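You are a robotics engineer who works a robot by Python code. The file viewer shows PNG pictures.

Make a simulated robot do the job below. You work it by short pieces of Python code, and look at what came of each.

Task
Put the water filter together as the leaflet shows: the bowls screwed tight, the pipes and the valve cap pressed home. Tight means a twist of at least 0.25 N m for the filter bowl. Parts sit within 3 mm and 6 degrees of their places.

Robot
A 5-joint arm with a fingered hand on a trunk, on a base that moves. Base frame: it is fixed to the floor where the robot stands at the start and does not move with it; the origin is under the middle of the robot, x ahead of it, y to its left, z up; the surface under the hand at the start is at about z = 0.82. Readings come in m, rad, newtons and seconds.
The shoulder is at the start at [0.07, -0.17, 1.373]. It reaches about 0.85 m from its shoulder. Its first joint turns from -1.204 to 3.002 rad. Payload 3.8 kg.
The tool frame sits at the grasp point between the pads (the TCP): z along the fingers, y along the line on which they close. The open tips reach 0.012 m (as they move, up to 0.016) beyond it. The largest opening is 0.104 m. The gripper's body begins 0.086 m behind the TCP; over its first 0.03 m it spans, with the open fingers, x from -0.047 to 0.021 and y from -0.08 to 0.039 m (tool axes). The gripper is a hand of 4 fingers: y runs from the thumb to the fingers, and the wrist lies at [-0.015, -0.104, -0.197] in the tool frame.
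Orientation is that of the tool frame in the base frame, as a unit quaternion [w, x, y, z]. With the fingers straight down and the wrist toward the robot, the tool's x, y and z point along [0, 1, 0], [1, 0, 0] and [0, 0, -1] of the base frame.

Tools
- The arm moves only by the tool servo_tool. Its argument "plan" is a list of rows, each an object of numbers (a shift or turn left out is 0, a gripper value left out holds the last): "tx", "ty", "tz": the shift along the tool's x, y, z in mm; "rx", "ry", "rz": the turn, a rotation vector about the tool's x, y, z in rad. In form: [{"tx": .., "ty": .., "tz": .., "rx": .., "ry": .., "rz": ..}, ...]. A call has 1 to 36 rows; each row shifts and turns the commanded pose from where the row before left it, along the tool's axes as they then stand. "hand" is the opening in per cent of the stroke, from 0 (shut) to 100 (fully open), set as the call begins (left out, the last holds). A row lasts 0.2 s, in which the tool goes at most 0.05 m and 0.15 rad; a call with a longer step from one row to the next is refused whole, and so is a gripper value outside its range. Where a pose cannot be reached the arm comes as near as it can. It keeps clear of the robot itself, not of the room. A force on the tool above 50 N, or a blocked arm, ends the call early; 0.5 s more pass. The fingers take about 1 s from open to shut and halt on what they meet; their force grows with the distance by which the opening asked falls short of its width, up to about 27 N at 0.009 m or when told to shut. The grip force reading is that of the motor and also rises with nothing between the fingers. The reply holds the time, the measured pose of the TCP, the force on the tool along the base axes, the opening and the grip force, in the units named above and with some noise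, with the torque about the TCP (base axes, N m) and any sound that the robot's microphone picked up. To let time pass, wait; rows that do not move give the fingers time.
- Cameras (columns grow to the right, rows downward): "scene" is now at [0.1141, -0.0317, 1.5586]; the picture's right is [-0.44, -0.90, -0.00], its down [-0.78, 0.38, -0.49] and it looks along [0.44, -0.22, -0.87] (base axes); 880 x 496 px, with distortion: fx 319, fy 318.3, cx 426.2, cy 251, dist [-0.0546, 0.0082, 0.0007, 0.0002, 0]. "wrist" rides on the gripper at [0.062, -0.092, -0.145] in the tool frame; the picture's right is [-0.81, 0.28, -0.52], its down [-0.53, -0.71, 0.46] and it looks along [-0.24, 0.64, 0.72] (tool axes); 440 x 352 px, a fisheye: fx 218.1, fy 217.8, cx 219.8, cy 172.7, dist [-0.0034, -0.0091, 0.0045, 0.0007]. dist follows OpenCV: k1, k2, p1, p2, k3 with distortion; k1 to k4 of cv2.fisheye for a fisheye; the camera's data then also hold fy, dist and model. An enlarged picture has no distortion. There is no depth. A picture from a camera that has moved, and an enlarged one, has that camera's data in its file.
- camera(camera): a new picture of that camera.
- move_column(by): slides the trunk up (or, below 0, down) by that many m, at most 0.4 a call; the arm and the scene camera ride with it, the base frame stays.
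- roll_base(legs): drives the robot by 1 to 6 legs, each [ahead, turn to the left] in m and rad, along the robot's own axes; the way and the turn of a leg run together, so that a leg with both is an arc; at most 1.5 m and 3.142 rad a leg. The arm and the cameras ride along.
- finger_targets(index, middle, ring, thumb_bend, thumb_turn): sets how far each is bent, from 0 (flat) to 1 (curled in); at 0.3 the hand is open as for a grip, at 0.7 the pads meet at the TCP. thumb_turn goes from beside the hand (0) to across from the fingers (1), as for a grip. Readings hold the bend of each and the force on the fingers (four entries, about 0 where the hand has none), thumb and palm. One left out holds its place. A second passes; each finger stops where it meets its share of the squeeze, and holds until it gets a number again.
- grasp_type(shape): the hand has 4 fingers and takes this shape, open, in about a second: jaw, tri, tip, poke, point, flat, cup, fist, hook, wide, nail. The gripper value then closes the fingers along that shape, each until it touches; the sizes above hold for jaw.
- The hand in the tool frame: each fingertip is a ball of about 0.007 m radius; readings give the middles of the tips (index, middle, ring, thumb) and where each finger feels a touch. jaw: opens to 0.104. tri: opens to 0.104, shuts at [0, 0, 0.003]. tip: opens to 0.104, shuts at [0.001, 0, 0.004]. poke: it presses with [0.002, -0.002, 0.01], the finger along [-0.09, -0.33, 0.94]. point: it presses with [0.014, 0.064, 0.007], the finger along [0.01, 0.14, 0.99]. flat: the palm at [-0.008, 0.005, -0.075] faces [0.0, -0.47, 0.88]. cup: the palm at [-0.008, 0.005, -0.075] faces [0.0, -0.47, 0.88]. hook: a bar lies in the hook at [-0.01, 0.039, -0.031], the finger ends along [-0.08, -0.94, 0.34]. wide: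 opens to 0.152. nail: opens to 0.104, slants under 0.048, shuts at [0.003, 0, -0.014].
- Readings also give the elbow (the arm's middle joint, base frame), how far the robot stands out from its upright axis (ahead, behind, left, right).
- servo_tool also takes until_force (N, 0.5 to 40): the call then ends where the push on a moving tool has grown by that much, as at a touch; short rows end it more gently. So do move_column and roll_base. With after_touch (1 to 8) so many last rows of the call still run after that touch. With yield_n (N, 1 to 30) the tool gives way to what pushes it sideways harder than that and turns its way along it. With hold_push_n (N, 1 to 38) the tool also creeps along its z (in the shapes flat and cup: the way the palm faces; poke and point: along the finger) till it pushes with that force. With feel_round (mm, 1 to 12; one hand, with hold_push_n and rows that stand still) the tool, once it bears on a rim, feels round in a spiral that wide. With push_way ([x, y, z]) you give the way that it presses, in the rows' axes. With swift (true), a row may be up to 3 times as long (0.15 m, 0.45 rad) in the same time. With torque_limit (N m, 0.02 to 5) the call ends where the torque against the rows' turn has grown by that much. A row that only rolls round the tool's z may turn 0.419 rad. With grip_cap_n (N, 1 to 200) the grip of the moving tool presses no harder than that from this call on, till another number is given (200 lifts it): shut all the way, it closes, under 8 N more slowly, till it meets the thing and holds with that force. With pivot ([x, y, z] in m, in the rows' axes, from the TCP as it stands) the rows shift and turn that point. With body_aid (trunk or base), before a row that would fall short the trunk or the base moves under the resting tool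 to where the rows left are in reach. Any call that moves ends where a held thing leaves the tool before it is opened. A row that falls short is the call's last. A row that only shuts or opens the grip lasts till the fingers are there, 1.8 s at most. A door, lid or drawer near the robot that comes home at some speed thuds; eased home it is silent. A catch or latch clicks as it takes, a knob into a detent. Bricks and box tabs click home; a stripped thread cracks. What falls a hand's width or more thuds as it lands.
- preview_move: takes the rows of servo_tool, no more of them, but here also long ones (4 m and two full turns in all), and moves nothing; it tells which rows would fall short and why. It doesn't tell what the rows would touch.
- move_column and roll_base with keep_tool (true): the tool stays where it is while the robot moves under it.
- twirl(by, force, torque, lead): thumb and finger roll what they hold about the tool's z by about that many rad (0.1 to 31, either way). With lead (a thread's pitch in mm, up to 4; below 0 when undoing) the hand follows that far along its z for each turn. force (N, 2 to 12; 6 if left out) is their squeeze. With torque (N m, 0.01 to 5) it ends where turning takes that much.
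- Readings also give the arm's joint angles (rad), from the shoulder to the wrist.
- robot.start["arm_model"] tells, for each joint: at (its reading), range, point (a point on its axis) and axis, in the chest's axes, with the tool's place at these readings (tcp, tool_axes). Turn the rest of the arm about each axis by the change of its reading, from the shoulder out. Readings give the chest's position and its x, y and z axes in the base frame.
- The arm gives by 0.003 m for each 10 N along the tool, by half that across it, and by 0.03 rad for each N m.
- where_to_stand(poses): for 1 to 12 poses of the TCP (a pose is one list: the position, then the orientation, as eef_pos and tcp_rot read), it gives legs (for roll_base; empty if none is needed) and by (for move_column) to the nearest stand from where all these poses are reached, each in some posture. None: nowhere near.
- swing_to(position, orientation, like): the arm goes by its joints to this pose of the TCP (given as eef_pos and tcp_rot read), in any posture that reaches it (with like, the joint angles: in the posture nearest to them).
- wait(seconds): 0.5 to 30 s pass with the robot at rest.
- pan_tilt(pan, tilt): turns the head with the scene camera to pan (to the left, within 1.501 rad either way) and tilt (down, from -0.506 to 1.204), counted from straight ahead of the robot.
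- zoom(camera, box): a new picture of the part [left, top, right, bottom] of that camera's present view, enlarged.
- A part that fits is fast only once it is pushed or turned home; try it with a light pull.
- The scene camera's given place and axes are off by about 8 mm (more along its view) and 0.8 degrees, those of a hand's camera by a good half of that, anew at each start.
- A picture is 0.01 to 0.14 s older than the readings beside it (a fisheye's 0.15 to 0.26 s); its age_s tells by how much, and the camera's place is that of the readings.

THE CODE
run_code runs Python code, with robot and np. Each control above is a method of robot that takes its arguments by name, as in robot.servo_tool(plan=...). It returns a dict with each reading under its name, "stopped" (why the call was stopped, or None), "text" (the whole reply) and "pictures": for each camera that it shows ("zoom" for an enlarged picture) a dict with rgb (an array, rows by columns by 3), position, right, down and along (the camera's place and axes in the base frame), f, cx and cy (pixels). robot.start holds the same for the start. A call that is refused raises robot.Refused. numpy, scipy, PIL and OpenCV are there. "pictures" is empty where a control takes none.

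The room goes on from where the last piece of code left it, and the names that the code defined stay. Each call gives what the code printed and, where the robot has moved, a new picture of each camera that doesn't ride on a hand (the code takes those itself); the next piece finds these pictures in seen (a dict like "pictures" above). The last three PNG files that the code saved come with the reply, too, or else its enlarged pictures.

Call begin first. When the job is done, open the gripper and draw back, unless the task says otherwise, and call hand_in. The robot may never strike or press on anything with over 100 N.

Request:
begin()

```text
The code runs in /workdir/runs/start0.
time_s: 0.0
eef_pos: [0.5766, -0.1566, 1.1318]
tcp_rot: [0.002, 0.708, 0.706, -0.001]
ft_force: [0.3, -0.2, -0.8]
torque: [-0.02, 0.01, 0.0]
opening: 0.1035
gripper_force: 0.1
shape: jaw
bend: [0.3, 0.3, 0.3, 0.3, 0.97]
finger forces: [0.0, 0.0, 0.1, 0.0, 0.0, 0.0]
fingertips: [[0.0061, 0.0578, 0.0021], [-0.0105, 0.0599, 0.0041], [-0.0275, 0.0591, -0.0011], [-0.0004, -0.0586, 0.0015]]
joint angles: [0.609, 0.007, 0.0, 1.936, 0.0, -1.899, 0.0]
elbow: [0.2892, -0.1718, 1.1114]
trunk travel left (down, up): [-0.825, 0.115]
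robot x, y, heading: [0.0009, 0.0001, -0.001]
stands out: [0.653, 0.272, 0.309, 0.309]
chest position: [-0.0005, -0.0014, 1.3725]
chest axes: [[1.0, 0.0, -0.0001], [0.0, 1.0, 0.0001], [0.0001, -0.0001, 1.0]]
head pan, tilt: [-0.457, 1.056]
at 0 s; pictures: scene
```

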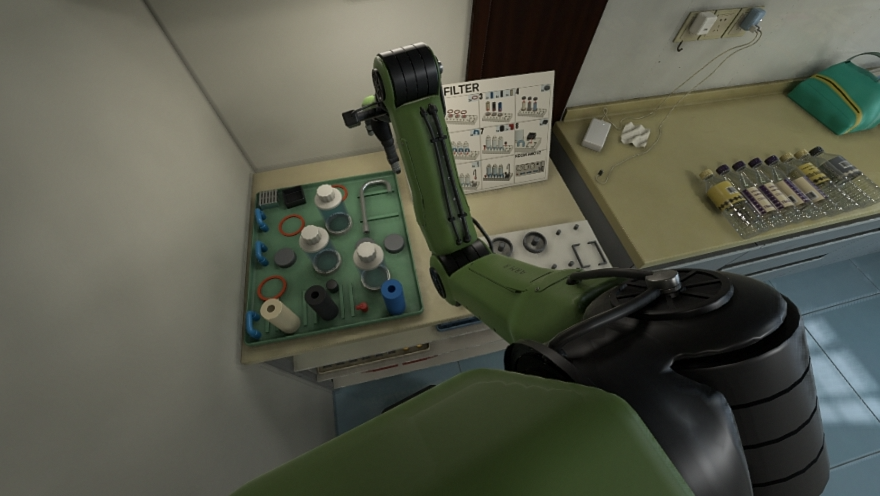

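```python
import json
s=robot.start
for k,v in s.items():
    if k not in('pictures','text'): print(k,v)
print(s['pictures'].keys())
for k,v in s['pictures']['scene'].items():
    if k!='rgb': print(k,v)
z=robot.zoom(camera='scene',box=[430,60,570,200])
z2=robot.zoom(camera='scene',box=[230,160,440,360])
print(z['text'])
print(dir(robot))
```

```text
stopped None
time_s 0.0
eef_pos [0.5766, -0.1566, 1.1318]
tcp_rot [0.002, 0.708, 0.706, -0.001]
ft_force [0.3, -0.2, -0.8]
torque [-0.02, 0.01, 0.0]
opening 0.1035
gripper_force 0.1
shape jaw
bend [0.3, 0.3, 0.3, 0.3, 0.97]
finger forces [0.0, 0.0, 0.1, 0.0, 0.0, 0.0]
fingertips [[0.0061, 0.0578, 0.0021], [-0.0105, 0.0599, 0.0041], [-0.0275, 0.0591, -0.0011], [-0.0004, -0.0586, 0.0015]]
joint angles [0.609, 0.007, 0.0, 1.936, 0.0, -1.899, 0.0]
elbow [0.2892, -0.1718, 1.1114]
trunk travel left (down, up) [-0.825, 0.115]
robot x, y, heading [0.0009, 0.0001, -0.001]
stands out [0.653, 0.272, 0.309, 0.309]
chest position [-0.0005, -0.0014, 1.3725]
chest axes [[1.0, 0.0, -0.0001], [0.0, 1.0, 0.0001], [0.0001, -0.0001, 1.0]]
head pan, tilt [-0.457, 1.056]
arm_model {'at': [0.60877, 0.00628, 0.0, 1.9354, 0.0, -1.89839, 0.0], 'range': [[-1.15192, 2.96706], [-0.40143, 2.56563], [0.0, 0.0], [0.03491, 2.51327], [0.0, 0.0], [-2.00713, 2.00713], [-3.00197, 3.00197]], 'point': [[0.0699, -0.1002, 0.0001], [0.0699, -0.1694, 0.0001], [0.1282, -0.17, -0.0835], [0.2884, -0.1715, -0.2615], [0.3639, -0.1715, -0.2032], [0.4723, -0.1711, -0.0438], [0.5054, -0.1714, -0.0877]], 'axis': [[0.0, -1.0, 0.0001], [-0.8203, -0.0001, -0.5719], [0.0, 0.0, 0.0], [-0.0036, -1.0, 0.0052], [0.0, 0.0, 0.0], [-0.0036, -1.0, 0.0052], [0.6019, -0.0063, -0.7985]], 'slides': [False, False, False, False, False, False, False], 'tcp': [0.5769, -0.1575, -0.2411], 'tool_axes':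 [[0.0035, 1.0, -0.0053], [1.0, -0.0035, 0.0001], [0.0001, -0.0053, -1.0]]}
dict_keys(['scene', 'wrist'])
position [ 0.1141 -0.0317  1.5586]
right [-4.413e-01 -8.973e-01 -1.000e-04]
down [-0.7807  0.384  -0.4929]
along [ 0.4423 -0.2175 -0.8701]
f 319.0
cx 426.2
cy 251.0
fy 318.3
dist [-0.0546  0.0082  0.0007  0.0002  0.    ]
model radial
age_s 0.037
3.40 times; it has an f, cx and cy of its own
['Refused', '__class__', '__delattr__', '__dict__', '__dir__', '__doc__', '__eq__', '__firstlineno__', '__format__', '__ge__', '__getattr__', '__getattribute__', '__getstate__', '__gt__', '__hash__', '__init__', '__init_subclass__', '__le__', '__lt__', '__module__', '__ne__', '__new__', '__reduce__', '__reduce_ex__', '__repr__', '__setattr__', '__sizeof__', '__static_attributes__', '__str__', '__subclasshook__', '__weakref__', '_answer', '_n', 'start']
at 0 s; pictures: 002_zoom.png, 003_zoom.png
```

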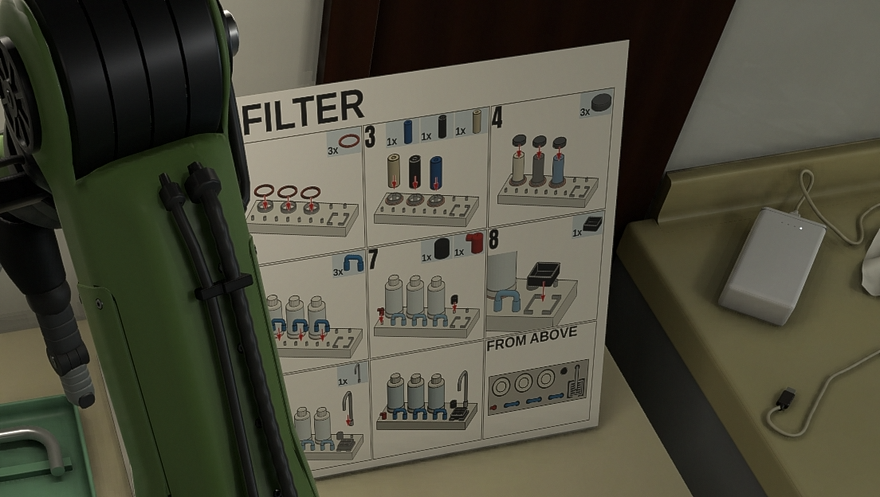

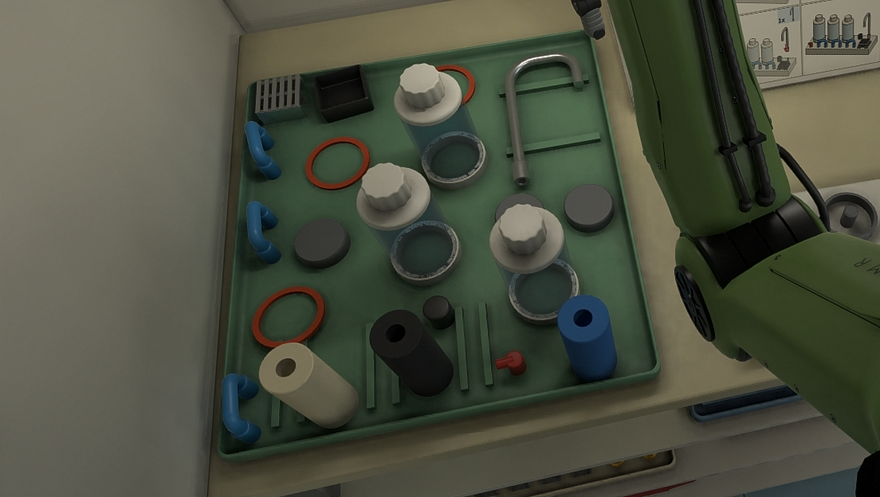

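```python
import time, os
from PIL import Image
import cv2
w=robot.camera(camera='wrist')
p=w['pictures']['wrist']
for k,v in p.items():
    if k!='rgb': print(k,v)
Image.fromarray(p['rgb']).resize((880,704),Image.LANCZOS).save('w.png')
print(os.listdir('.'))
```

```text
position [ 0.4862 -0.0954  1.2777]
right [ 0.2724 -0.8085  0.5217]
down [-0.7158 -0.5327 -0.4517]
along [ 0.6431 -0.2503 -0.7238]
f 218.1
cx 219.8
cy 172.7
fy 217.8
dist [-0.0034 -0.0091  0.0045  0.0007]
model fisheye
age_s 0.174
['now.json', '.link', '.new', '.mark', 'w.png', '.shown', 'printed.txt', 'pics']
at 0 s; pictures: w.png
```

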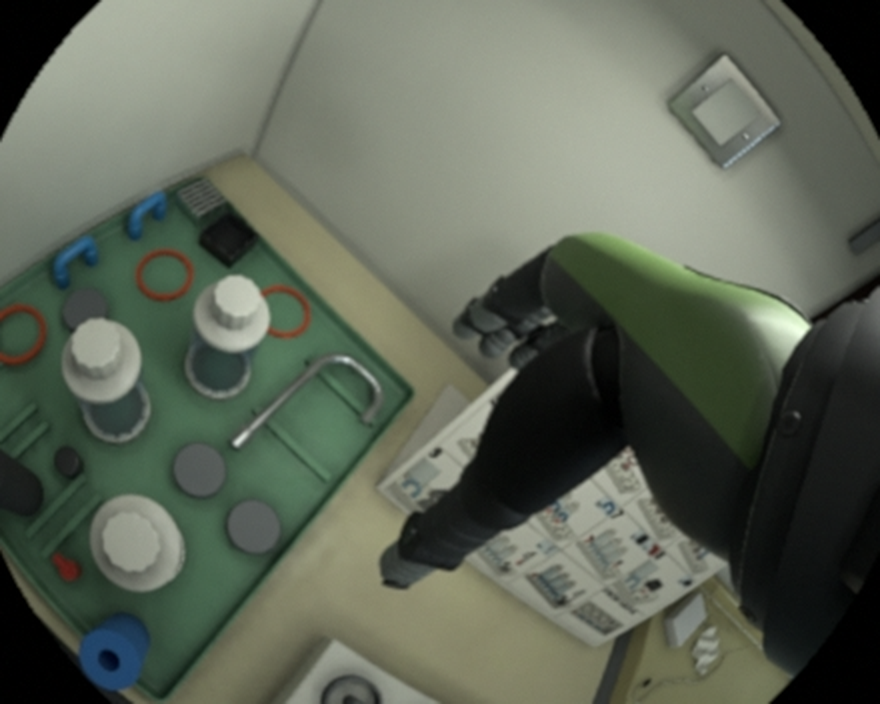

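```python
src=r'''
import numpy as np, cv2, time
from PIL import Image, ImageDraw
from scipy.spatial.transform import Rotation as Rot
from scipy.optimize import least_squares
np.set_printoptions(precision=4,suppress=True,linewidth=160)
AM=robot.start['arm_model']
JI=[0,1,3,5,6]
Q0=np.array(AM['at'])[JI]; PT=np.array(AM['point'])[JI]; AX=np.array(AM['axis'])[JI]; AX=AX/np.linalg.norm(AX,axis=1)[:,None]
RNG=np.array(AM['range'])[JI]
TCP0=np.array(AM['tcp']); R0=Rot.from_matrix(np.array(AM['tool_axes']).T).as_matrix()
def rv(v): return Rot.from_rotvec(v).as_matrix()
def Rz(a): return rv([0,0,a])
def Rx(a): return rv([a,0,0])
def Ry(a): return rv([0,a,0])
def q2R(q): return Rot.from_quat([q[1],q[2],q[3],q[0]]).as_matrix()
def R2q(R):
    q=Rot.from_matrix(R).as_quat(); return [float(q[3]),float(q[0]),float(q[1]),float(q[2])]
def logR(R): return Rot.from_matrix(R).as_rotvec()
def _rod(a,t):
    c,s=np.cos(t),np.sin(t); x,y,z=a; C=1-c
    return np.array([[c+x*x*C,x*y*C-z*s,x*z*C+y*s],[y*x*C+z*s,c+y*y*C,y*z*C-x*s],[z*x*C-y*s,z*y*C+x*s,c+z*z*C]])
def fk_chest(q,full=False):
    R=np.eye(3); t=np.zeros(3); pts=[]; axs=[]
    for i in range(5):
        pts.append(R@PT[i]+t); axs.append(R@AX[i])
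        Ri=_rod(AX[i],q[i]-Q0[i]); ti=PT[i]-Ri@PT[i]
        t=R@ti+t; R=R@Ri
    if full: return R@TCP0+t,R@R0,np.array(pts),np.array(axs)
    return R@TCP0+t,R@R0
def fk(q,base,full=False):
    # base=(x,y,heading,chest z)
    Rb=Rz(base[2]); c=np.array([base[0],base[1],base[3]])
    o=fk_chest(q,full)
    if full: return Rb@o[0]+c,Rb@o[1],o[2]@Rb.T+c,o[3]@Rb.T
    return Rb@o[0]+c,Rb@o[1]
def proj(pic,P):
    P=np.atleast_2d(np.array(P,float)); Rc=np.array([pic['right'],pic['down'],pic['along']])
    c=(P-np.array(pic['position']))@Rc.T
    fy=pic.get('fy',pic['f']); m=pic.get('model')
    if m=='fisheye':
        r=np.hypot(c[:,0],c[:,1]); th=np.arctan2(r,c[:,2]); k=pic['dist']
        td=th*(1+k[0]*th**2+k[1]*th**4+k[2]*th**6+k[3]*th**8)
        x=c[:,0]/np.maximum(r,1e-12)*td; y=c[:,1]/np.maximum(r,1e-12)*td
    else:
        x=c[:,0]/c[:,2]; y=c[:,1]/c[:,2]
        if pic.get('dist') is not None:
            k1,k2,p1,p2,k3=pic['dist']; r2=x*x+y*y; d=1+k1*r2+k2*r2**2+k3*r2**3
            x,y=x*d+2*p1*x*y+p2*(r2+2*x*x),y*d+p1*(r2+2*y*y)+2*p2*x*y
    return np.stack([pic['f']*x+pic['cx'],fy*y+pic['cy']],1)
def ray(pic,uv):
    uv=np.atleast_2d(np.array(uv,float)); fy=pic.get('fy',pic['f'])
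    K=np.array([[pic['f'],0,pic['cx']],[0,fy,pic['cy']],[0,0,1.]])
    if pic.get('model')=='fisheye':
        x=(uv[:,0]-pic['cx'])/pic['f']; y=(uv[:,1]-pic['cy'])/fy; td=np.hypot(x,y); k=pic['dist']; th=td.copy()
        for _ in range(12): th=td/(1+k[0]*th**2+k[1]*th**4+k[2]*th**6+k[3]*th**8)
        s=np.sin(th)/np.maximum(td,1e-12); d=np.stack([x*s,y*s,np.cos(th)],1)
    elif pic.get('dist') is not None:
        n=cv2.undistortPoints(uv.reshape(-1,1,2),K,np.array(pic['dist'],float)).reshape(-1,2); d=np.c_[n,np.ones(len(n))]
    else: d=np.c_[(uv[:,0]-pic['cx'])/pic['f'],(uv[:,1]-pic['cy'])/fy,np.ones(len(uv))]
    d=d@np.array([pic['right'],pic['down'],pic['along']]); return d/np.linalg.norm(d,axis=1)[:,None]
def onz(pic,uv,z):
    d=ray(pic,uv); o=np.array(pic['position']); t=(z-o[2])/d[:,2]; r=o+d*t[:,None]
    return r[0] if np.ndim(uv)==1 else r
def tri(obs):
    A=np.zeros((3,3)); b=np.zeros(3)
    for pic,uv in obs:
        d=ray(pic,uv)[0]; M=np.eye(3)-np.outer(d,d); A+=M; b+=M@np.array(pic['position'])
    P=np.linalg.solve(A,b)
    return P,[float(np.linalg.norm(np.cross(P-np.array(p['position']),ray(p,uv)[0]))) for p,uv in obs]
def save(im,name,scale=1,gain=1.0):
    a=im['rgb'] if isinstance(im,dict) else im
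    a=np.clip(np.asarray(a).astype(float)*gain,0,255).astype(np.uint8)
    I=Image.fromarray(a)
    if scale!=1: I=I.resize((int(I.width*scale),int(I.height*scale)),Image.LANCZOS)
    I.save(name)
'''
open('/workdir/lib1.py','w').write(src); exec(src)
r=robot.start
print(fk(np.array(r['joint angles'])[JI],(*r['robot x, y, heading'],r['chest position'][2])))
sp=r['pictures']['scene']
for n,uv in dict(trayFL=(245,345),trayFR=(423,311),trayBR=(396,171),trayBL=(255,192),leafR=(548,181),tableFL=(241,363),tableBL=(254,173),sock3=(534,243),sock2=(501,247),baseBR=(586,221)).items():
    print(n,onz(sp,uv,0.82))
for q in ([0.3,0.9,1.9,-1.5,0],[0.0,0.8,1.9,-1.5,0],[0.2,1.0,1.7,-1.0,0]):
    print(fk(np.array(q),(0,0,0,1.3725),True)[::2])
```

```text
(array([ 0.5776, -0.1583,  1.1316]), array([[ 0.0049,  1.    ,  0.0003],
       [ 1.    , -0.0049, -0.0059],
       [-0.0059,  0.0003, -1.    ]]))
trayFL [0.4499 0.2724 0.82  ]
trayFR [ 0.3437 -0.136   0.82  ]
trayBR [ 0.789  -0.2587  0.82  ]
trayBL [0.9041 0.1587 0.82  ]
leafR [ 0.5469 -0.6622  0.82  ]
tableFL [0.4128 0.289  0.82  ]
tableBL [0.9851 0.1468 0.82  ]
sock3 [ 0.3829 -0.4901  0.82  ]
sock2 [ 0.412  -0.4022  0.82  ]
baseBR [ 0.377 -0.669  0.82 ]
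(array([ 0.5086, -0.546 ,  1.1755]), array([[ 0.0699, -0.1002,  1.3726],
       [ 0.0699, -0.1694,  1.3726],
       [ 0.1606, -0.4354,  1.1797],
       [ 0.4143, -0.3856,  1.2997],
       [ 0.4441, -0.4252,  1.2759]]))
(array([ 0.4308, -0.5124,  1.0187]), array([[ 0.0699, -0.1002,  1.3726],
       [ 0.0699, -0.1694,  1.3726],
       [ 0.0995, -0.413 ,  1.136 ],
       [ 0.3773, -0.3674,  1.1804],
       [ 0.3988, -0.4037,  1.1451]]))
(array([ 0.5497, -0.602 ,  1.1684]), array([[ 0.0699, -0.1002,  1.3726],
       [ 0.0699, -0.1694,  1.3726],
       [ 0.1354, -0.4551,  1.1987],
       [ 0.4138, -0.4491,  1.2591],
       [ 0.4531, -0.4845,  1.2439]]))
at 0 s; pictures: none, as the robot has not moved
```

```python
src=r'''
LAST={}
def upd(r):
    global LAST
    if 'eef_pos' in r: LAST=r
    return r
def cur():
    return np.array(LAST['eef_pos']),q2R(LAST['tcp_rot'])
def curq(): return np.array(LAST['joint angles'])[JI]
def curbase():
    c=LAST['chest position']; ax=np.array(LAST['chest axes'])
    return np.array([c[0],c[1],np.arctan2(ax[0][1],ax[0][0]),c[2]])
def q7(q): return [float(q[0]),float(q[1]),0.0,float(q[2]),0.0,float(q[3]),float(q[4])]
def brief(r=None):
    r=r or LAST
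    R=q2R(r['tcp_rot'])
    print('t',r['time_s'],'stop:',r['stopped'],'| p',np.array(r['eef_pos']),'z',R[:,2].round(3),'yaw %.1f'%np.degrees(np.arctan2(R[1,1],R[0,1])),'F',r['ft_force'],'T',r['torque'],'open',r['opening'],'g',r['gripper_force'],'ff',r['finger forces'],'q',np.array(r['joint angles'])[JI],'base',r['robot x, y, heading'],r['chest position'][2])
    for k in r:
        if k not in KNOWN: print('   ',k,r[k])
KNOWN=set(robot.start.keys())
def swingq(q):
    p,R=fk(np.array(q,float),curbase())
    return upd(robot.swing_to(position=[float(x) for x in p],orientation=R2q(R),like=q7(q)))
'''
open('/workdir/lib2.py','w').write(src); exec(src)
upd(robot.start)
for q in ([0.1,1.1,2.2,-1.0,0],[-0.2,1.2,2.0,-1.0,0],[-0.5,1.2,1.9,-1.0,0],[-0.6,1.2,2.0,-1.0,0]):
    print(fk(np.array(q),(0,0,0,1.3725),True)[::2])
r=swingq([0.1,1.1,2.2,-1.0,0]); print(r['text'])
```

```text
(array([ 0.5518, -0.4383,  1.2666]), array([[ 0.0699, -0.1002,  1.3726],
       [ 0.0699, -0.1694,  1.3726],
       [ 0.1148, -0.472 ,  1.2223],
       [ 0.3536, -0.3447,  1.3115],
       [ 0.4055, -0.3624,  1.3076]]))
(array([ 0.4954, -0.5342,  1.1253]), array([[ 0.0699, -0.1002,  1.3726],
       [ 0.0699, -0.1694,  1.3726],
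       [ 0.0745, -0.4859,  1.2461],
       [ 0.3457, -0.4011,  1.2249],
       [ 0.3889, -0.4287,  1.2051]]))
(array([ 0.3888, -0.5746,  1.0007]), array([[ 0.0699, -0.1002,  1.3726],
       [ 0.0699, -0.1694,  1.3726],
       [ 0.0369, -0.4859,  1.2504],
       [ 0.2918, -0.4266,  1.1375],
       [ 0.3236, -0.4584,  1.106 ]]))
(array([ 0.3655, -0.5343,  0.9791]), array([[ 0.0699, -0.1002,  1.3726],
       [ 0.0699, -0.1694,  1.3726],
       [ 0.0249, -0.4859,  1.2543],
       [ 0.2664, -0.4011,  1.1291],
       [ 0.2985, -0.4287,  1.0941]]))
time_s: 2.8
eef_pos: [0.5509, -0.4407, 1.266]
tcp_rot: [0.553, 0.489, 0.654, -0.164]
ft_force: [0.3, -0.4, 0.8]
torque: [-0.02, 0.03, 0.03]
opening: 0.1038
gripper_force: 0.0
shape: jaw
bend: [0.3, 0.3, 0.3, 0.3, 0.97]
finger forces: [0.0, 0.0, 0.0, 0.1, 0.0, 0.0]
fingertips: [[0.0061, 0.0578, 0.0021], [-0.0105, 0.0599, 0.0041], [-0.0275, 0.0591, -0.0011], [-0.0004, -0.0586, 0.0015]]
joint angles: [0.094, 1.112, 0.0, 2.201, 0.0, -0.998, 0.016]
elbow: [0.1132, -0.4742, 1.2263]
trunk travel left (down, up): [-0.825, 0.115]
robot x, y, heading: [0.0009, 0.0001, -0.001]
stands out: [0.612, 0.272, 0.309, 0.553]
chest position: [-0.0008, -0.0016, 1.3724]
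chest axes: [[1.0, 0.0, 0.0002], [0.0, 1.0, 0.0003], [-0.0002, -0.0003, 1.0]]
head pan, tilt: [-0.457, 1.056]
at 3 s; pictures: scene
```

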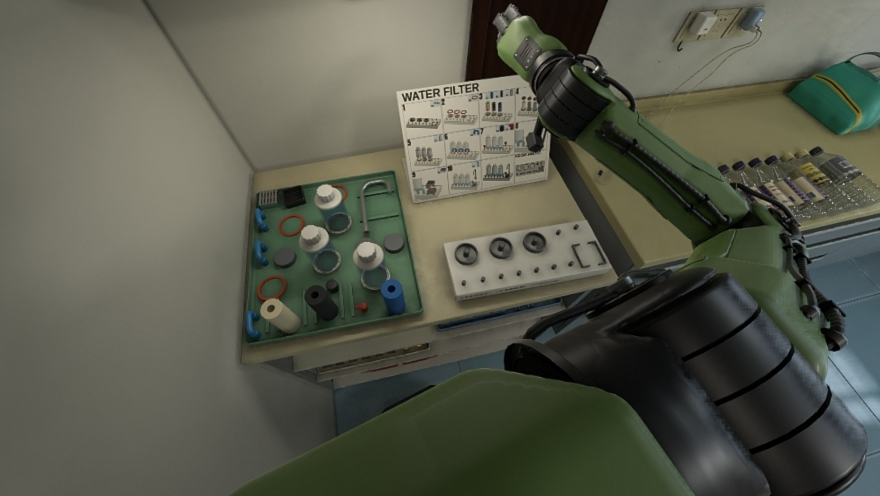

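```python
A=robot.zoom(camera='scene',box=[395,85,490,150])['pictures']['zoom']
B=robot.zoom(camera='scene',box=[400,130,495,205])['pictures']['zoom']
C=robot.zoom(camera='scene',box=[435,210,620,310])['pictures']['zoom']
save(A,'a.png',gain=1.3); save(B,'b.png',gain=1.3); save(C,'c.png',gain=1.3)
```

```text
at 3 s; pictures: a.png, b.png, c.png
```

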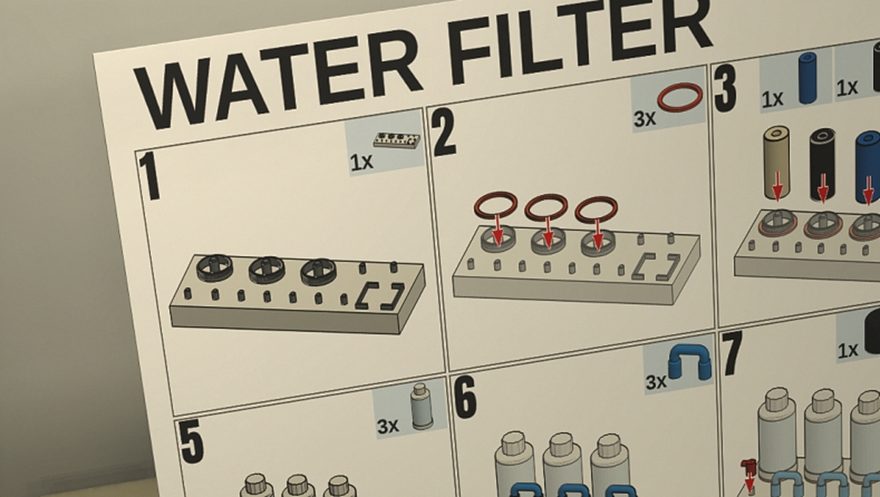

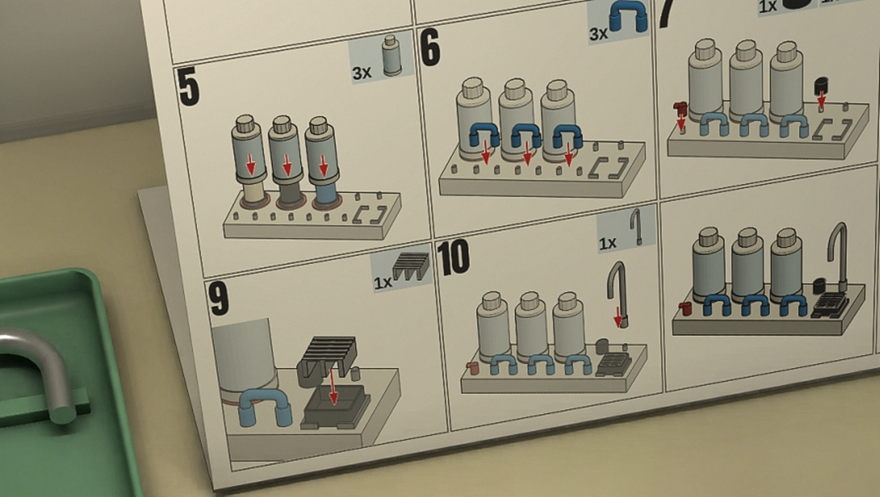

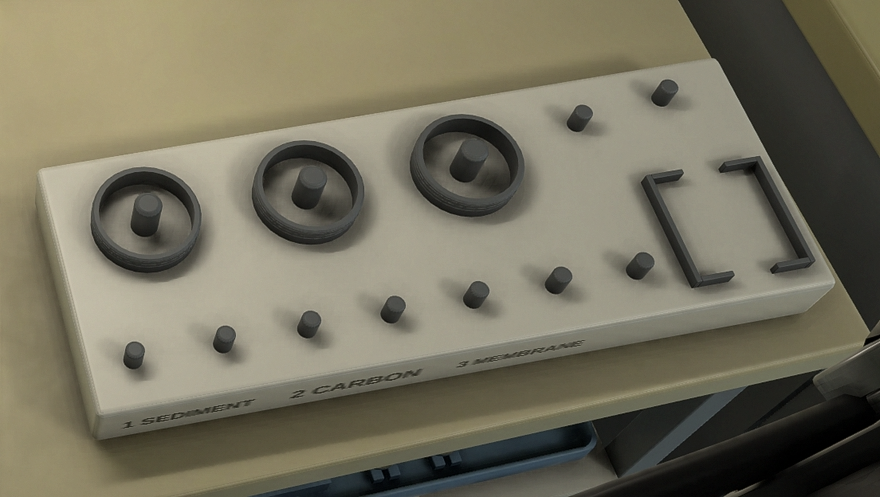

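```python
for q in ([0.0,1.5,2.0,-1.0,0],[0.0,1.5,1.9,-0.8,0]):
    print(fk(np.array(q),(0,0,0,1.3725),True)[::2])
r=swingq([0.0,1.5,2.0,-1.0,0]); brief()
A=robot.zoom(camera='scene',box=[475,75,560,130])['pictures']['zoom']
B=robot.zoom(camera='scene',box=[470,115,560,160])['pictures']['zoom']
C=robot.zoom(camera='scene',box=[475,148,560,192])['pictures']['zoom']
save(A,'a.png',gain=1.3); save(B,'b.png',gain=1.3); save(C,'c.png',gain=1.3)
```

```text
(array([ 0.536 , -0.5646,  1.3296]), array([[ 0.0699, -0.1002,  1.3726],
       [ 0.0699, -0.1694,  1.3726],
       [ 0.0995, -0.5081,  1.3486],
       [ 0.3696, -0.4173,  1.3551],
       [ 0.4159, -0.4469,  1.353 ]]))
(array([ 0.5578, -0.5746,  1.3289]), array([[ 0.0699, -0.1002,  1.3726],
       [ 0.0699, -0.1694,  1.3726],
       [ 0.0995, -0.5081,  1.3486],
       [ 0.3773, -0.4446,  1.3532],
       [ 0.4263, -0.4695,  1.3514]]))
t 4.3 stop: None | p [ 0.535  -0.567   1.3304] z [ 0.342 -0.937 -0.067] yaw 19.9 F [0.2, 0.5, -0.2] T [0.02, 0.03, -0.01] open 0.1038 g 0.1 ff [0.0, 0.1, 0.0, 0.0, 0.0, 0.0] q [-0.007  1.51   1.998 -1.002  0.014] base [0.0009, 0.0001, -0.001] 1.3725
at 4 s; pictures: scene, a.png, b.png, c.png
```

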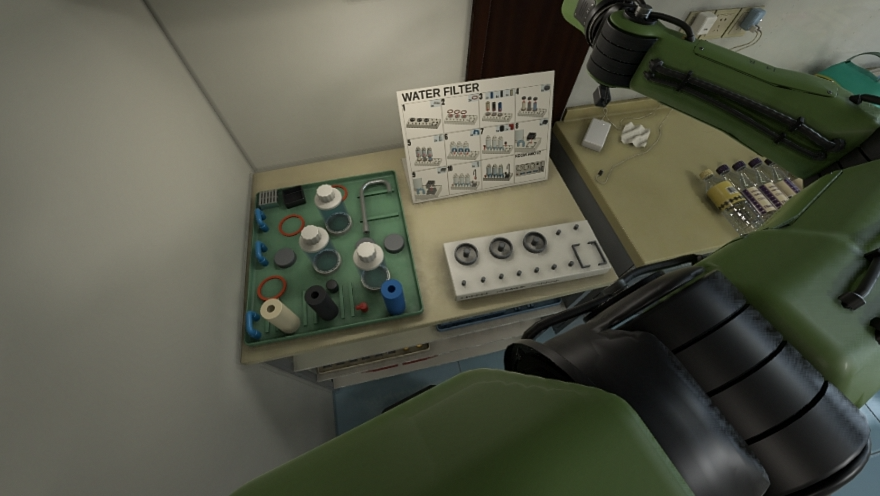

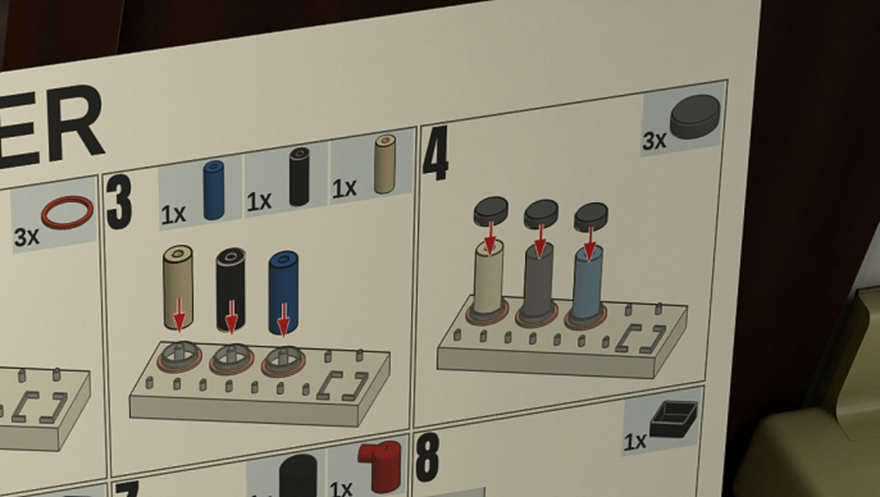

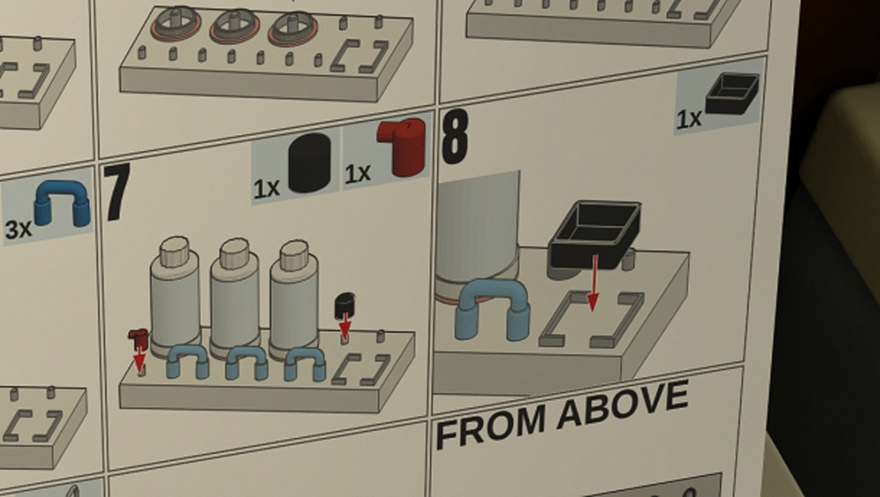

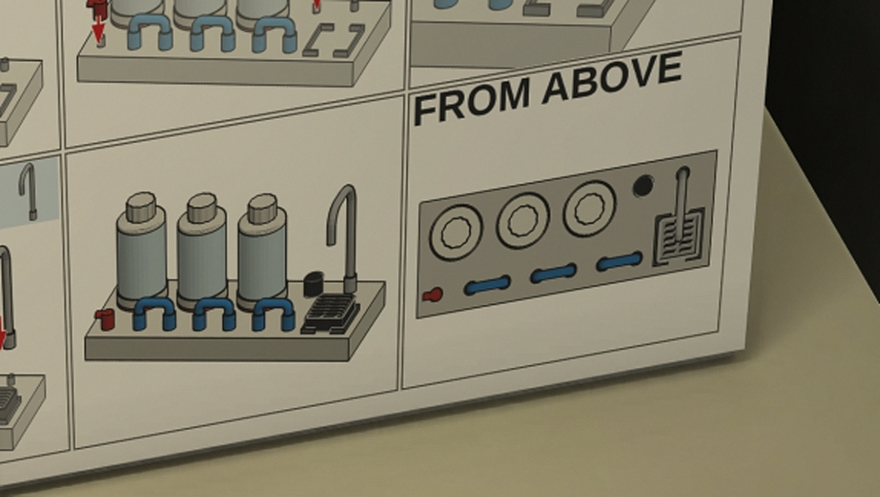

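```python
A=robot.zoom(camera='scene',box=[245,175,345,255])['pictures']['zoom']
B=robot.zoom(camera='scene',box=[310,168,420,258])['pictures']['zoom']
C=robot.zoom(camera='scene',box=[238,250,420,350])['pictures']['zoom']
save(A,'a.png',gain=1.6); save(B,'b.png',gain=1.6); save(C,'c.png',gain=1.6)
```

```text
at 4 s; pictures: a.png, b.png, c.png
```

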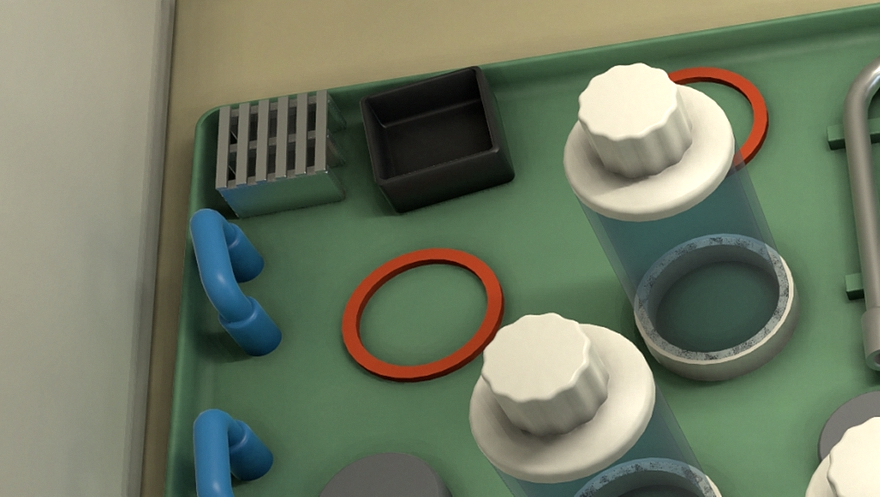

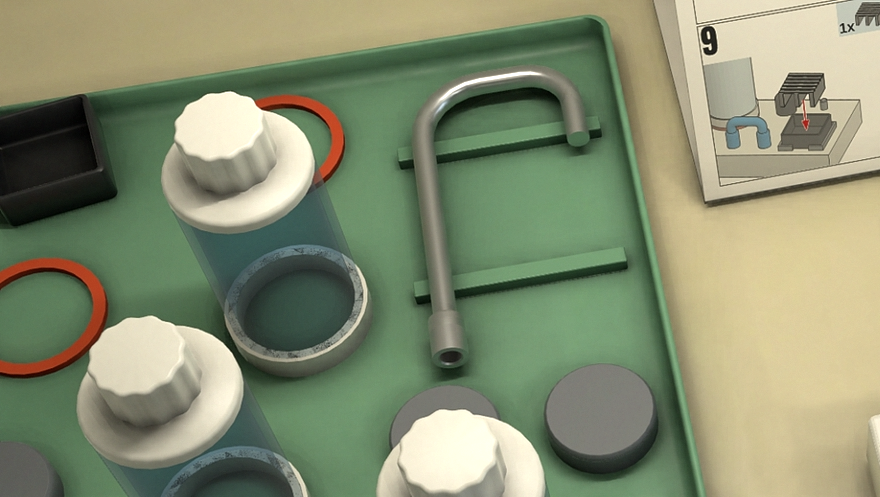

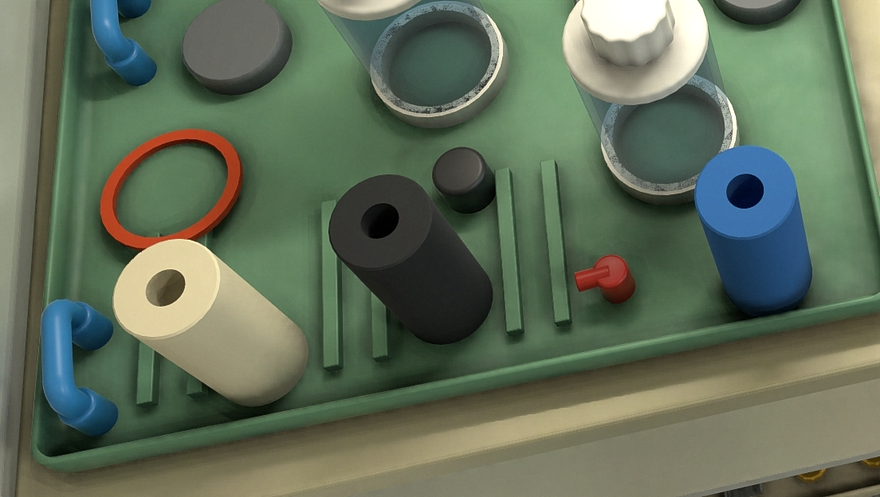

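```python
src=r'''
PICS={}
def keep(p,cam,name):
    p=dict(p); p['cam']=cam; p['state']={k:v for k,v in LAST.items() if k not in('pictures','text')}
    PICS[name]=p; return p
def shot(cam,name=None):
    r=robot.camera(camera=cam); upd(r)
    return keep(r['pictures'][cam],cam,name or 'tmp')
def zoombox(cam,box,name=None):
    r=robot.zoom(camera=cam,box=[float(b) for b in box]); upd(r)
    return keep(r['pictures']['zoom'],cam,name or 'tmp')
def head(pan,tilt):
    return upd(robot.pan_tilt(pan=float(pan),tilt=float(tilt)))
'''
open('/workdir/lib3.py','w').write(src); exec(src)
r=robot.camera(camera='scene'); print(r.keys(), r['text'])
r=robot.zoom(camera='scene',box=[435,210,620,310]); print(r.keys(), r['text']); print({k:v for k,v in r['pictures']['zoom'].items() if k!='rgb'}, r['pictures']['zoom']['rgb'].shape)
r=head(0.9,1.1); print(r['pictures'].keys()); a=shot('scene','l')
r=head(-1.4,1.1); b=shot('scene','r')
r=head(0.0,1.2); c=shot('scene','m')
save(a,'a.png',gain=1.5); save(b,'b.png',gain=1.5)
```

```text
dict_keys(['stopped', 'text', 'taken', 'pictures']) taken
dict_keys(['stopped', 'text', '4.65 times; it has an f, cx and cy of its own', 'pictures']) 4.65 times; it has an f, cx and cy of its own
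{'position': array([ 0.1141, -0.0321,  1.5587]), 'right': array([-0.4413, -0.8974, -0.0004]), 'down': array([-0.7808,  0.3842, -0.4928]), 'along': array([ 0.4423, -0.2172, -0.8702]), 'f': 1484.5, 'cx': -41.2, 'cy': 206.1, 'age_s': 0.028} (497, 880, 3)
dict_keys([])
at 11 s; pictures: scene, a.png, b.png
```

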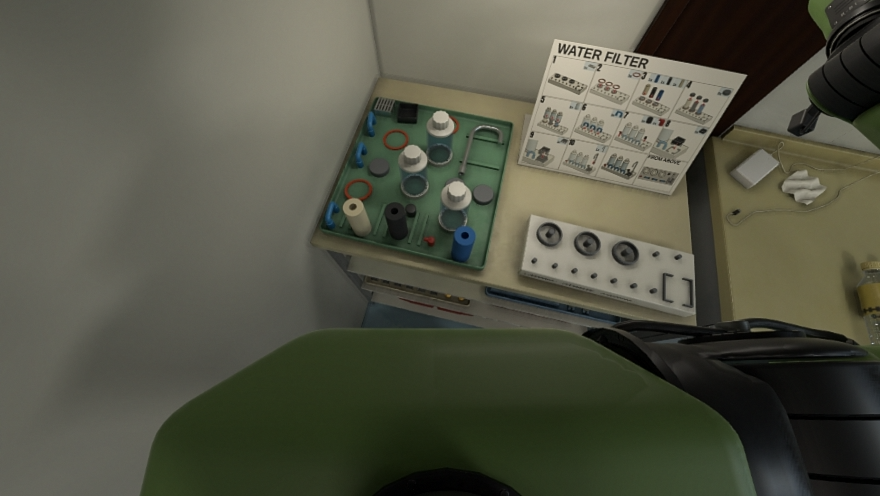

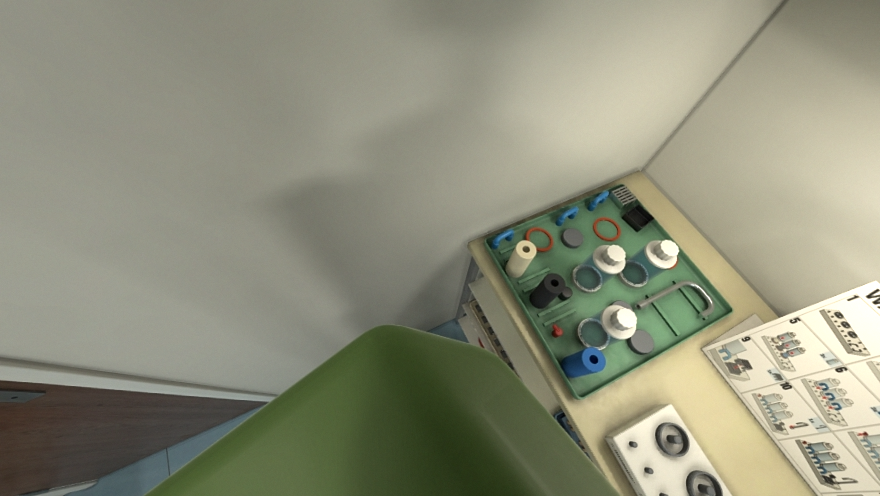

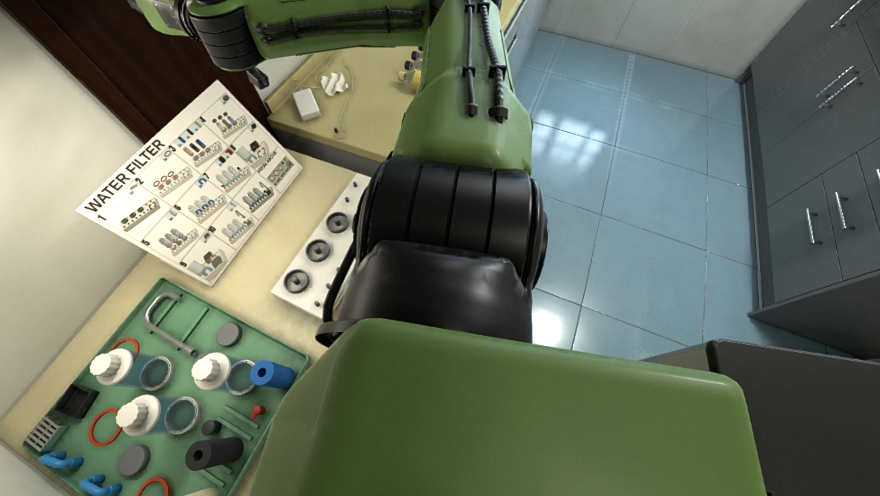

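```python
b=PICS['r']; a=PICS['l']
Rt=Rz(np.radians(14.0))
for n,uv in dict(cab1=(749,314),cab2=(741,81),far=(540,30),x=(640,360),y=(712,342),w=(880,368),v=(820,342)).items():
    print(n,Rt@onz(b,uv,0.0),Rt@onz(b,uv,0.85))
for n,uv in dict(w1=(455,320),w2=(270,402),w3=(0,482)).items():
    print(n,Rt@onz(a,uv,0.0))
r=head(-1.5,0.75); b=shot('scene','r2')
r=head(1.5,0.8); a=shot('scene','l2')
save(a,'a.png',gain=1.5); save(b,'b.png',gain=1.5)
```

```text
cab1 [-1.293  -1.1194  0.    ] [-0.5448 -0.5352  0.85  ]
cab2 [-1.3291 -3.258   0.    ] [-0.5612 -1.5052  0.85  ]
far [ 0.3673 -3.2105  0.    ] [ 0.2082 -1.4836  0.85  ]
x [-0.7742 -0.6526  0.    ] [-0.3095 -0.3235  0.85  ]
y [-1.1073 -0.885  -0.    ] [-0.4606 -0.4289  0.85  ]
w [-1.9276 -1.0919  0.    ] [-0.8327 -0.5228  0.85  ]
v [-1.6499 -1.112   0.    ] [-0.7067 -0.5319  0.85  ]
w1 [0.3754 0.3862 0.    ]
w2 [-0.5507  0.3909  0.    ]
w3 [-1.7125  0.5419 -0.    ]
at 16 s; pictures: scene, a.png, b.png
```

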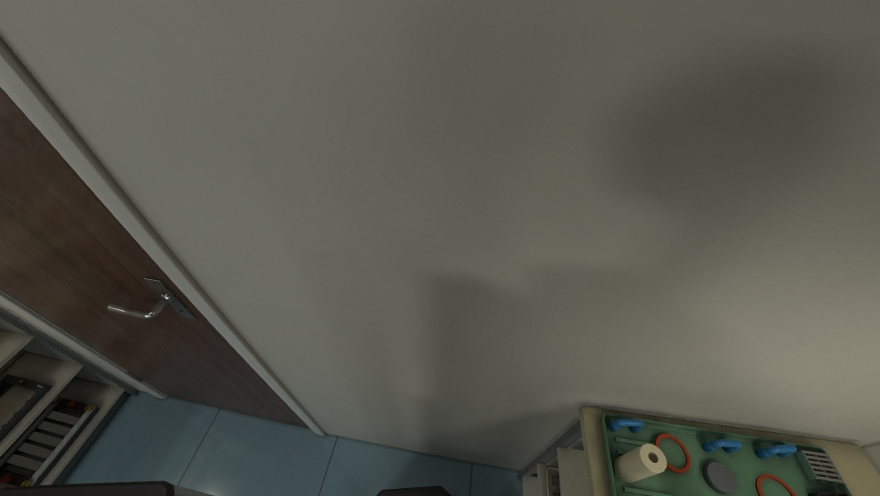

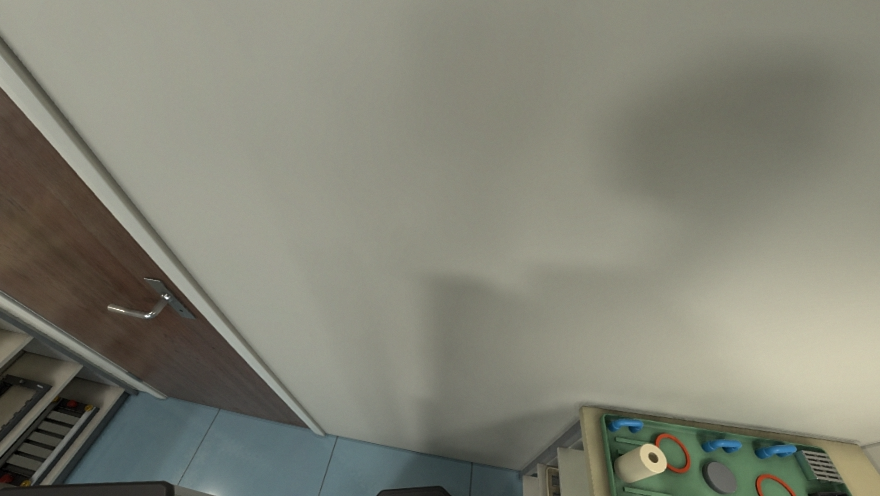

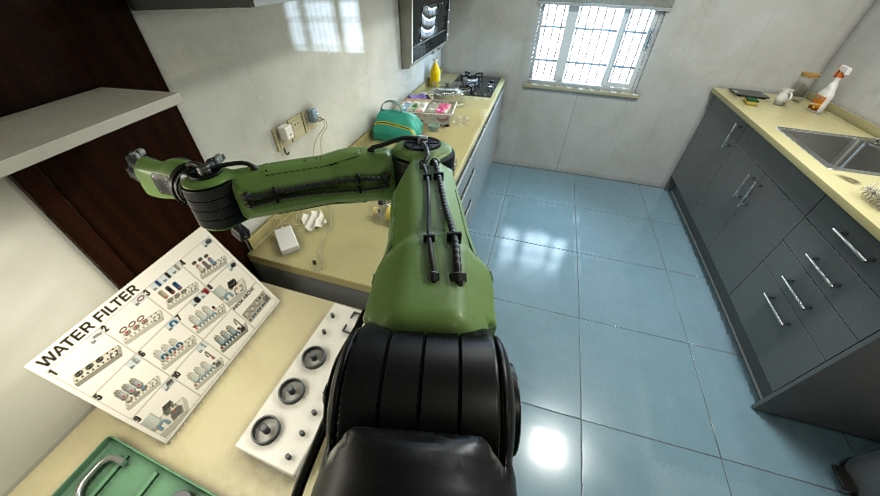

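```python
src=r'''
def Rdown(yaw):
    # fingers down, tool y along world yaw
    y=np.array([np.cos(yaw),np.sin(yaw),0]); z=np.array([0,0,-1.]); return np.stack([np.cross(y,z),y,z],1)
TH=np.radians(-14.0)
def uv(P): 
    P=np.array(P,float); return P@Rz(TH) if P.shape[-1]==3 else P@Rz(TH)[:2,:2]
def W(u,v,z=None):
    p=Rz(TH)@np.array([u,v,0 if z is None else z]); return p[:2] if z is None else p
'''
open('/workdir/lib4.py','w').write(src); exec(src)
import itertools
out=[]
lo=RNG[:,0]+0.03; hi=RNG[:,1]-0.03
t0=time.time()
for y in (0.2,0.1,0.0,-0.08,-0.157,-0.25,-0.35,-0.45,-0.55):
    for x in (0.35,0.45,0.55,0.65):
        row=[]
        for h in (0.05,0.15,0.25,0.35,0.45,0.55):
            best=None
            for q0 in ([0.4,0.1,1.6,-1.4,0],[0.5,0.8,1.6,-1.4,-0.8],[0.5,-0.3,1.2,-1.2,0.5],[1.2,1.2,1.2,-1.0,-1.5]):
                def f(q):
                    p,R=fk_chest(q); return np.r_[(p-[x,y,-h])*10,R[:2,2],(R[2,2]+1)]
                s=least_squares(f,q0,bounds=(lo,hi),max_nfev=30)
                if s.cost<1e-7: best=s.x; break
            if best is None: row.append('      -      ')
            else:
                p,R=fk_chest(best); row.append('%6.1f(%5.2f)'%(np.degrees(np.arctan2(R[1,1],R[0,1])),best[1]))
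        print('y %5.2f x %.2f'%(y,x),' '.join(row))
print(time.time()-t0)
```

```text
y  0.20 x 0.35       -             -             -             -             -             -      
y  0.20 x 0.45       -             -             -             -             -             -      
y  0.20 x 0.55       -             -             -             -             -             -      
y  0.20 x 0.65       -             -             -             -             -             -      
y  0.10 x 0.35       -             -             -             -             -             -      
y  0.10 x 0.45       -             -             -             -             -             -      
y  0.10 x 0.55       -             -             -             -             -             -      
y  0.10 x 0.65       -             -             -             -         35.4(-0.36)       -      
y  0.00 x 0.35       -             -             -             -             -             -      
y  0.00 x 0.45       -             -             -             -             -         25.1(-0.32)
y  0.00 x 0.55       -             -         35.0(-0.35)   32.3(-0.33)   27.8(-0.30)   23.3(-0.26)
y  0.00 x 0.65   21.8(-0.28)   25.2(-0.28)   26.2(-0.27)   25.2(-0.26)   22.8(-0.24)   19.7(-0.20)
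y -0.08 x 0.35       -             -             -             -         14.7(-0.28)   10.5(-0.21)
y -0.08 x 0.45       -             -             -         18.9(-0.23)   14.9(-0.20)   11.7(-0.16)
y -0.08 x 0.55       -             -         17.1(-0.18)   15.6(-0.17)   13.3(-0.15)   11.1(-0.13)
y -0.08 x 0.65       -         12.6(-0.14)   13.0(-0.14)   12.4(-0.13)   11.2(-0.12)    9.7(-0.10)
y -0.16 x 0.35       -             -             -             -         -0.5( 0.01)   -0.4( 0.01)
y -0.16 x 0.45       -             -             -         -0.6( 0.01)   -0.5( 0.01)   -0.4( 0.01)
y -0.16 x 0.55       -             -         -0.6( 0.01)   -0.5( 0.01)   -0.5( 0.01)   -0.4( 0.00)
y -0.16 x 0.65       -         -0.5( 0.00)   -0.5( 0.00)   -0.4( 0.00)   -0.4( 0.00)   -0.3( 0.00)
y -0.25 x 0.35       -             -             -             -        -18.6( 0.36)  -13.4( 0.28)
y -0.25 x 0.45       -             -             -        -24.3( 0.29)  -19.1( 0.26)  -14.9( 0.21)
y -0.25 x 0.55       -             -        -22.0( 0.23)  -20.1( 0.22)  -17.1( 0.19)  -14.3( 0.16)
y -0.25 x 0.65       -        -16.4( 0.18)  -16.9( 0.18)  -16.0( 0.17)  -14.4( 0.15)  -12.5( 0.13)
y -0.35 x 0.35       -             -             -             -        -44.9( 0.63)  -29.4( 0.52)
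y -0.35 x 0.45       -             -             -        -52.6( 0.52)  -41.6( 0.48)  -31.9( 0.40)
y -0.35 x 0.55       -             -        -44.5( 0.44)  -41.2( 0.41)  -35.4( 0.37)  -29.5( 0.32)
y -0.35 x 0.65  -27.6( 0.35)  -32.0( 0.35)  -33.3( 0.34)  -32.0( 0.32)  -28.8( 0.29)  -24.9( 0.26)
y -0.45 x 0.35       -             -             -             -             -        -55.1( 0.66)
y -0.45 x 0.45       -             -             -             -        -69.2( 0.61)  -51.7( 0.54)
y -0.45 x 0.55       -             -        -64.4( 0.59)  -61.2( 0.56)  -53.4( 0.51)  -44.5( 0.44)
y -0.45 x 0.65  -37.0( 0.49)  -44.0( 0.50)  -46.7( 0.48)  -45.4( 0.45)  -41.1( 0.41)       -      
y -0.55 x 0.35       -             -             -             -             -             -      
y -0.55 x 0.45       -             -             -             -        -96.9( 0.67)  -72.7( 0.61)
y -0.55 x 0.55       -        -72.1( 0.74)  -77.2( 0.71)  -75.4( 0.66)  -67.3( 0.60)  -55.3( 0.53)
y -0.55 x 0.65  -38.2( 0.60)  -49.2( 0.61)  -53.5( 0.59)  -52.3( 0.55)       -             -      
14.396436929702759
at 16 s; pictures: none, as the robot has not moved
```

```python
src=r'''
def look(cam,P,mag=5.0,name=None,ref=None):
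    ref=ref or shot(cam)
    H,Wd=ref['rgb'].shape[:2]
    c=proj(ref,P)[0]; w=Wd/mag/2; h=H/mag/2
    if not(0<=c[0]<=Wd and 0<=c[1]<=H): return None
    cx=np.clip(c[0],w,Wd-w); cy=np.clip(c[1],h,H-h)
    return zoombox(cam,[cx-w,cy-h,cx+w,cy+h],name)
def column(by,**k):
    return upd(robot.move_column(by=float(by),**k))
'''
open('/workdir/lib5.py','w').write(src); exec(src)
Pleaf=np.array([0.66,-0.48,0.96]); Pbase=np.array([0.37,-0.44,0.85]); Ptray=np.array([0.62,0.02,0.83])
CAL=[]
def calset(tag,heads):
    for i,(pn,tl) in enumerate(heads):
        head(pn,tl); ref=shot('scene',f'{tag}_{i}')
        for nm,P,m in (('leaf',Pleaf,3.6),('base',Pbase,4.0),('tray',Ptray,2.6)):
            z=look('scene',P,m,f'{tag}_{i}_{nm}',ref)
            if z is not None: CAL.append(f'{tag}_{i}_{nm}')
t0=time.time()
calset('c0',[(0.3,0.9),(-0.5,0.5),(-0.5,1.2),(-1.3,0.9)])
column(-0.12); brief()
calset('c1',[(0.2,0.6),(-0.6,0.8)])
column(0.22); brief()
calset('c2',[(-1.0,1.0),(-0.3,0.9)])
print(len(CAL),time.time()-t0)
save(PICS['c2_1_leaf'],'a.png'); save(PICS['c0_3_leaf'],'b.png')
```

```text
t 23.9 stop: None | p [ 0.5353 -0.5666  1.2093] z [ 0.343 -0.937 -0.068] yaw 20.0 F [-0.9, -0.8, 0.6] T [0.02, -0.03, 0.0] open 0.1038 g 0.0 ff [0.0, 0.0, 0.1, 0.0, 0.0, 0.0] q [-0.002  1.504  1.998 -1.002  0.009] base [0.0009, 0.0001, -0.001] 1.2539
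t 30.6 stop: None | p [ 0.5362 -0.5685  1.406 ] z [ 0.347 -0.934 -0.081] yaw 20.6 F [-5.4, 1.8, -28.1] T [-0.48, 1.78, 0.13] open 0.1033 g 0.0 ff [0.1, 40.0, 0.0, 0.0, 0.1, 0.0] q [-0.113  1.592  2.    -0.993  0.096] base [0.0009, 0.0001, -0.001] 1.4728
    touch [None, [0.0031, 0.0625, 0.0056], None, None]
23 72.52894496917725
at 33 s; pictures: scene, a.png, b.png
```

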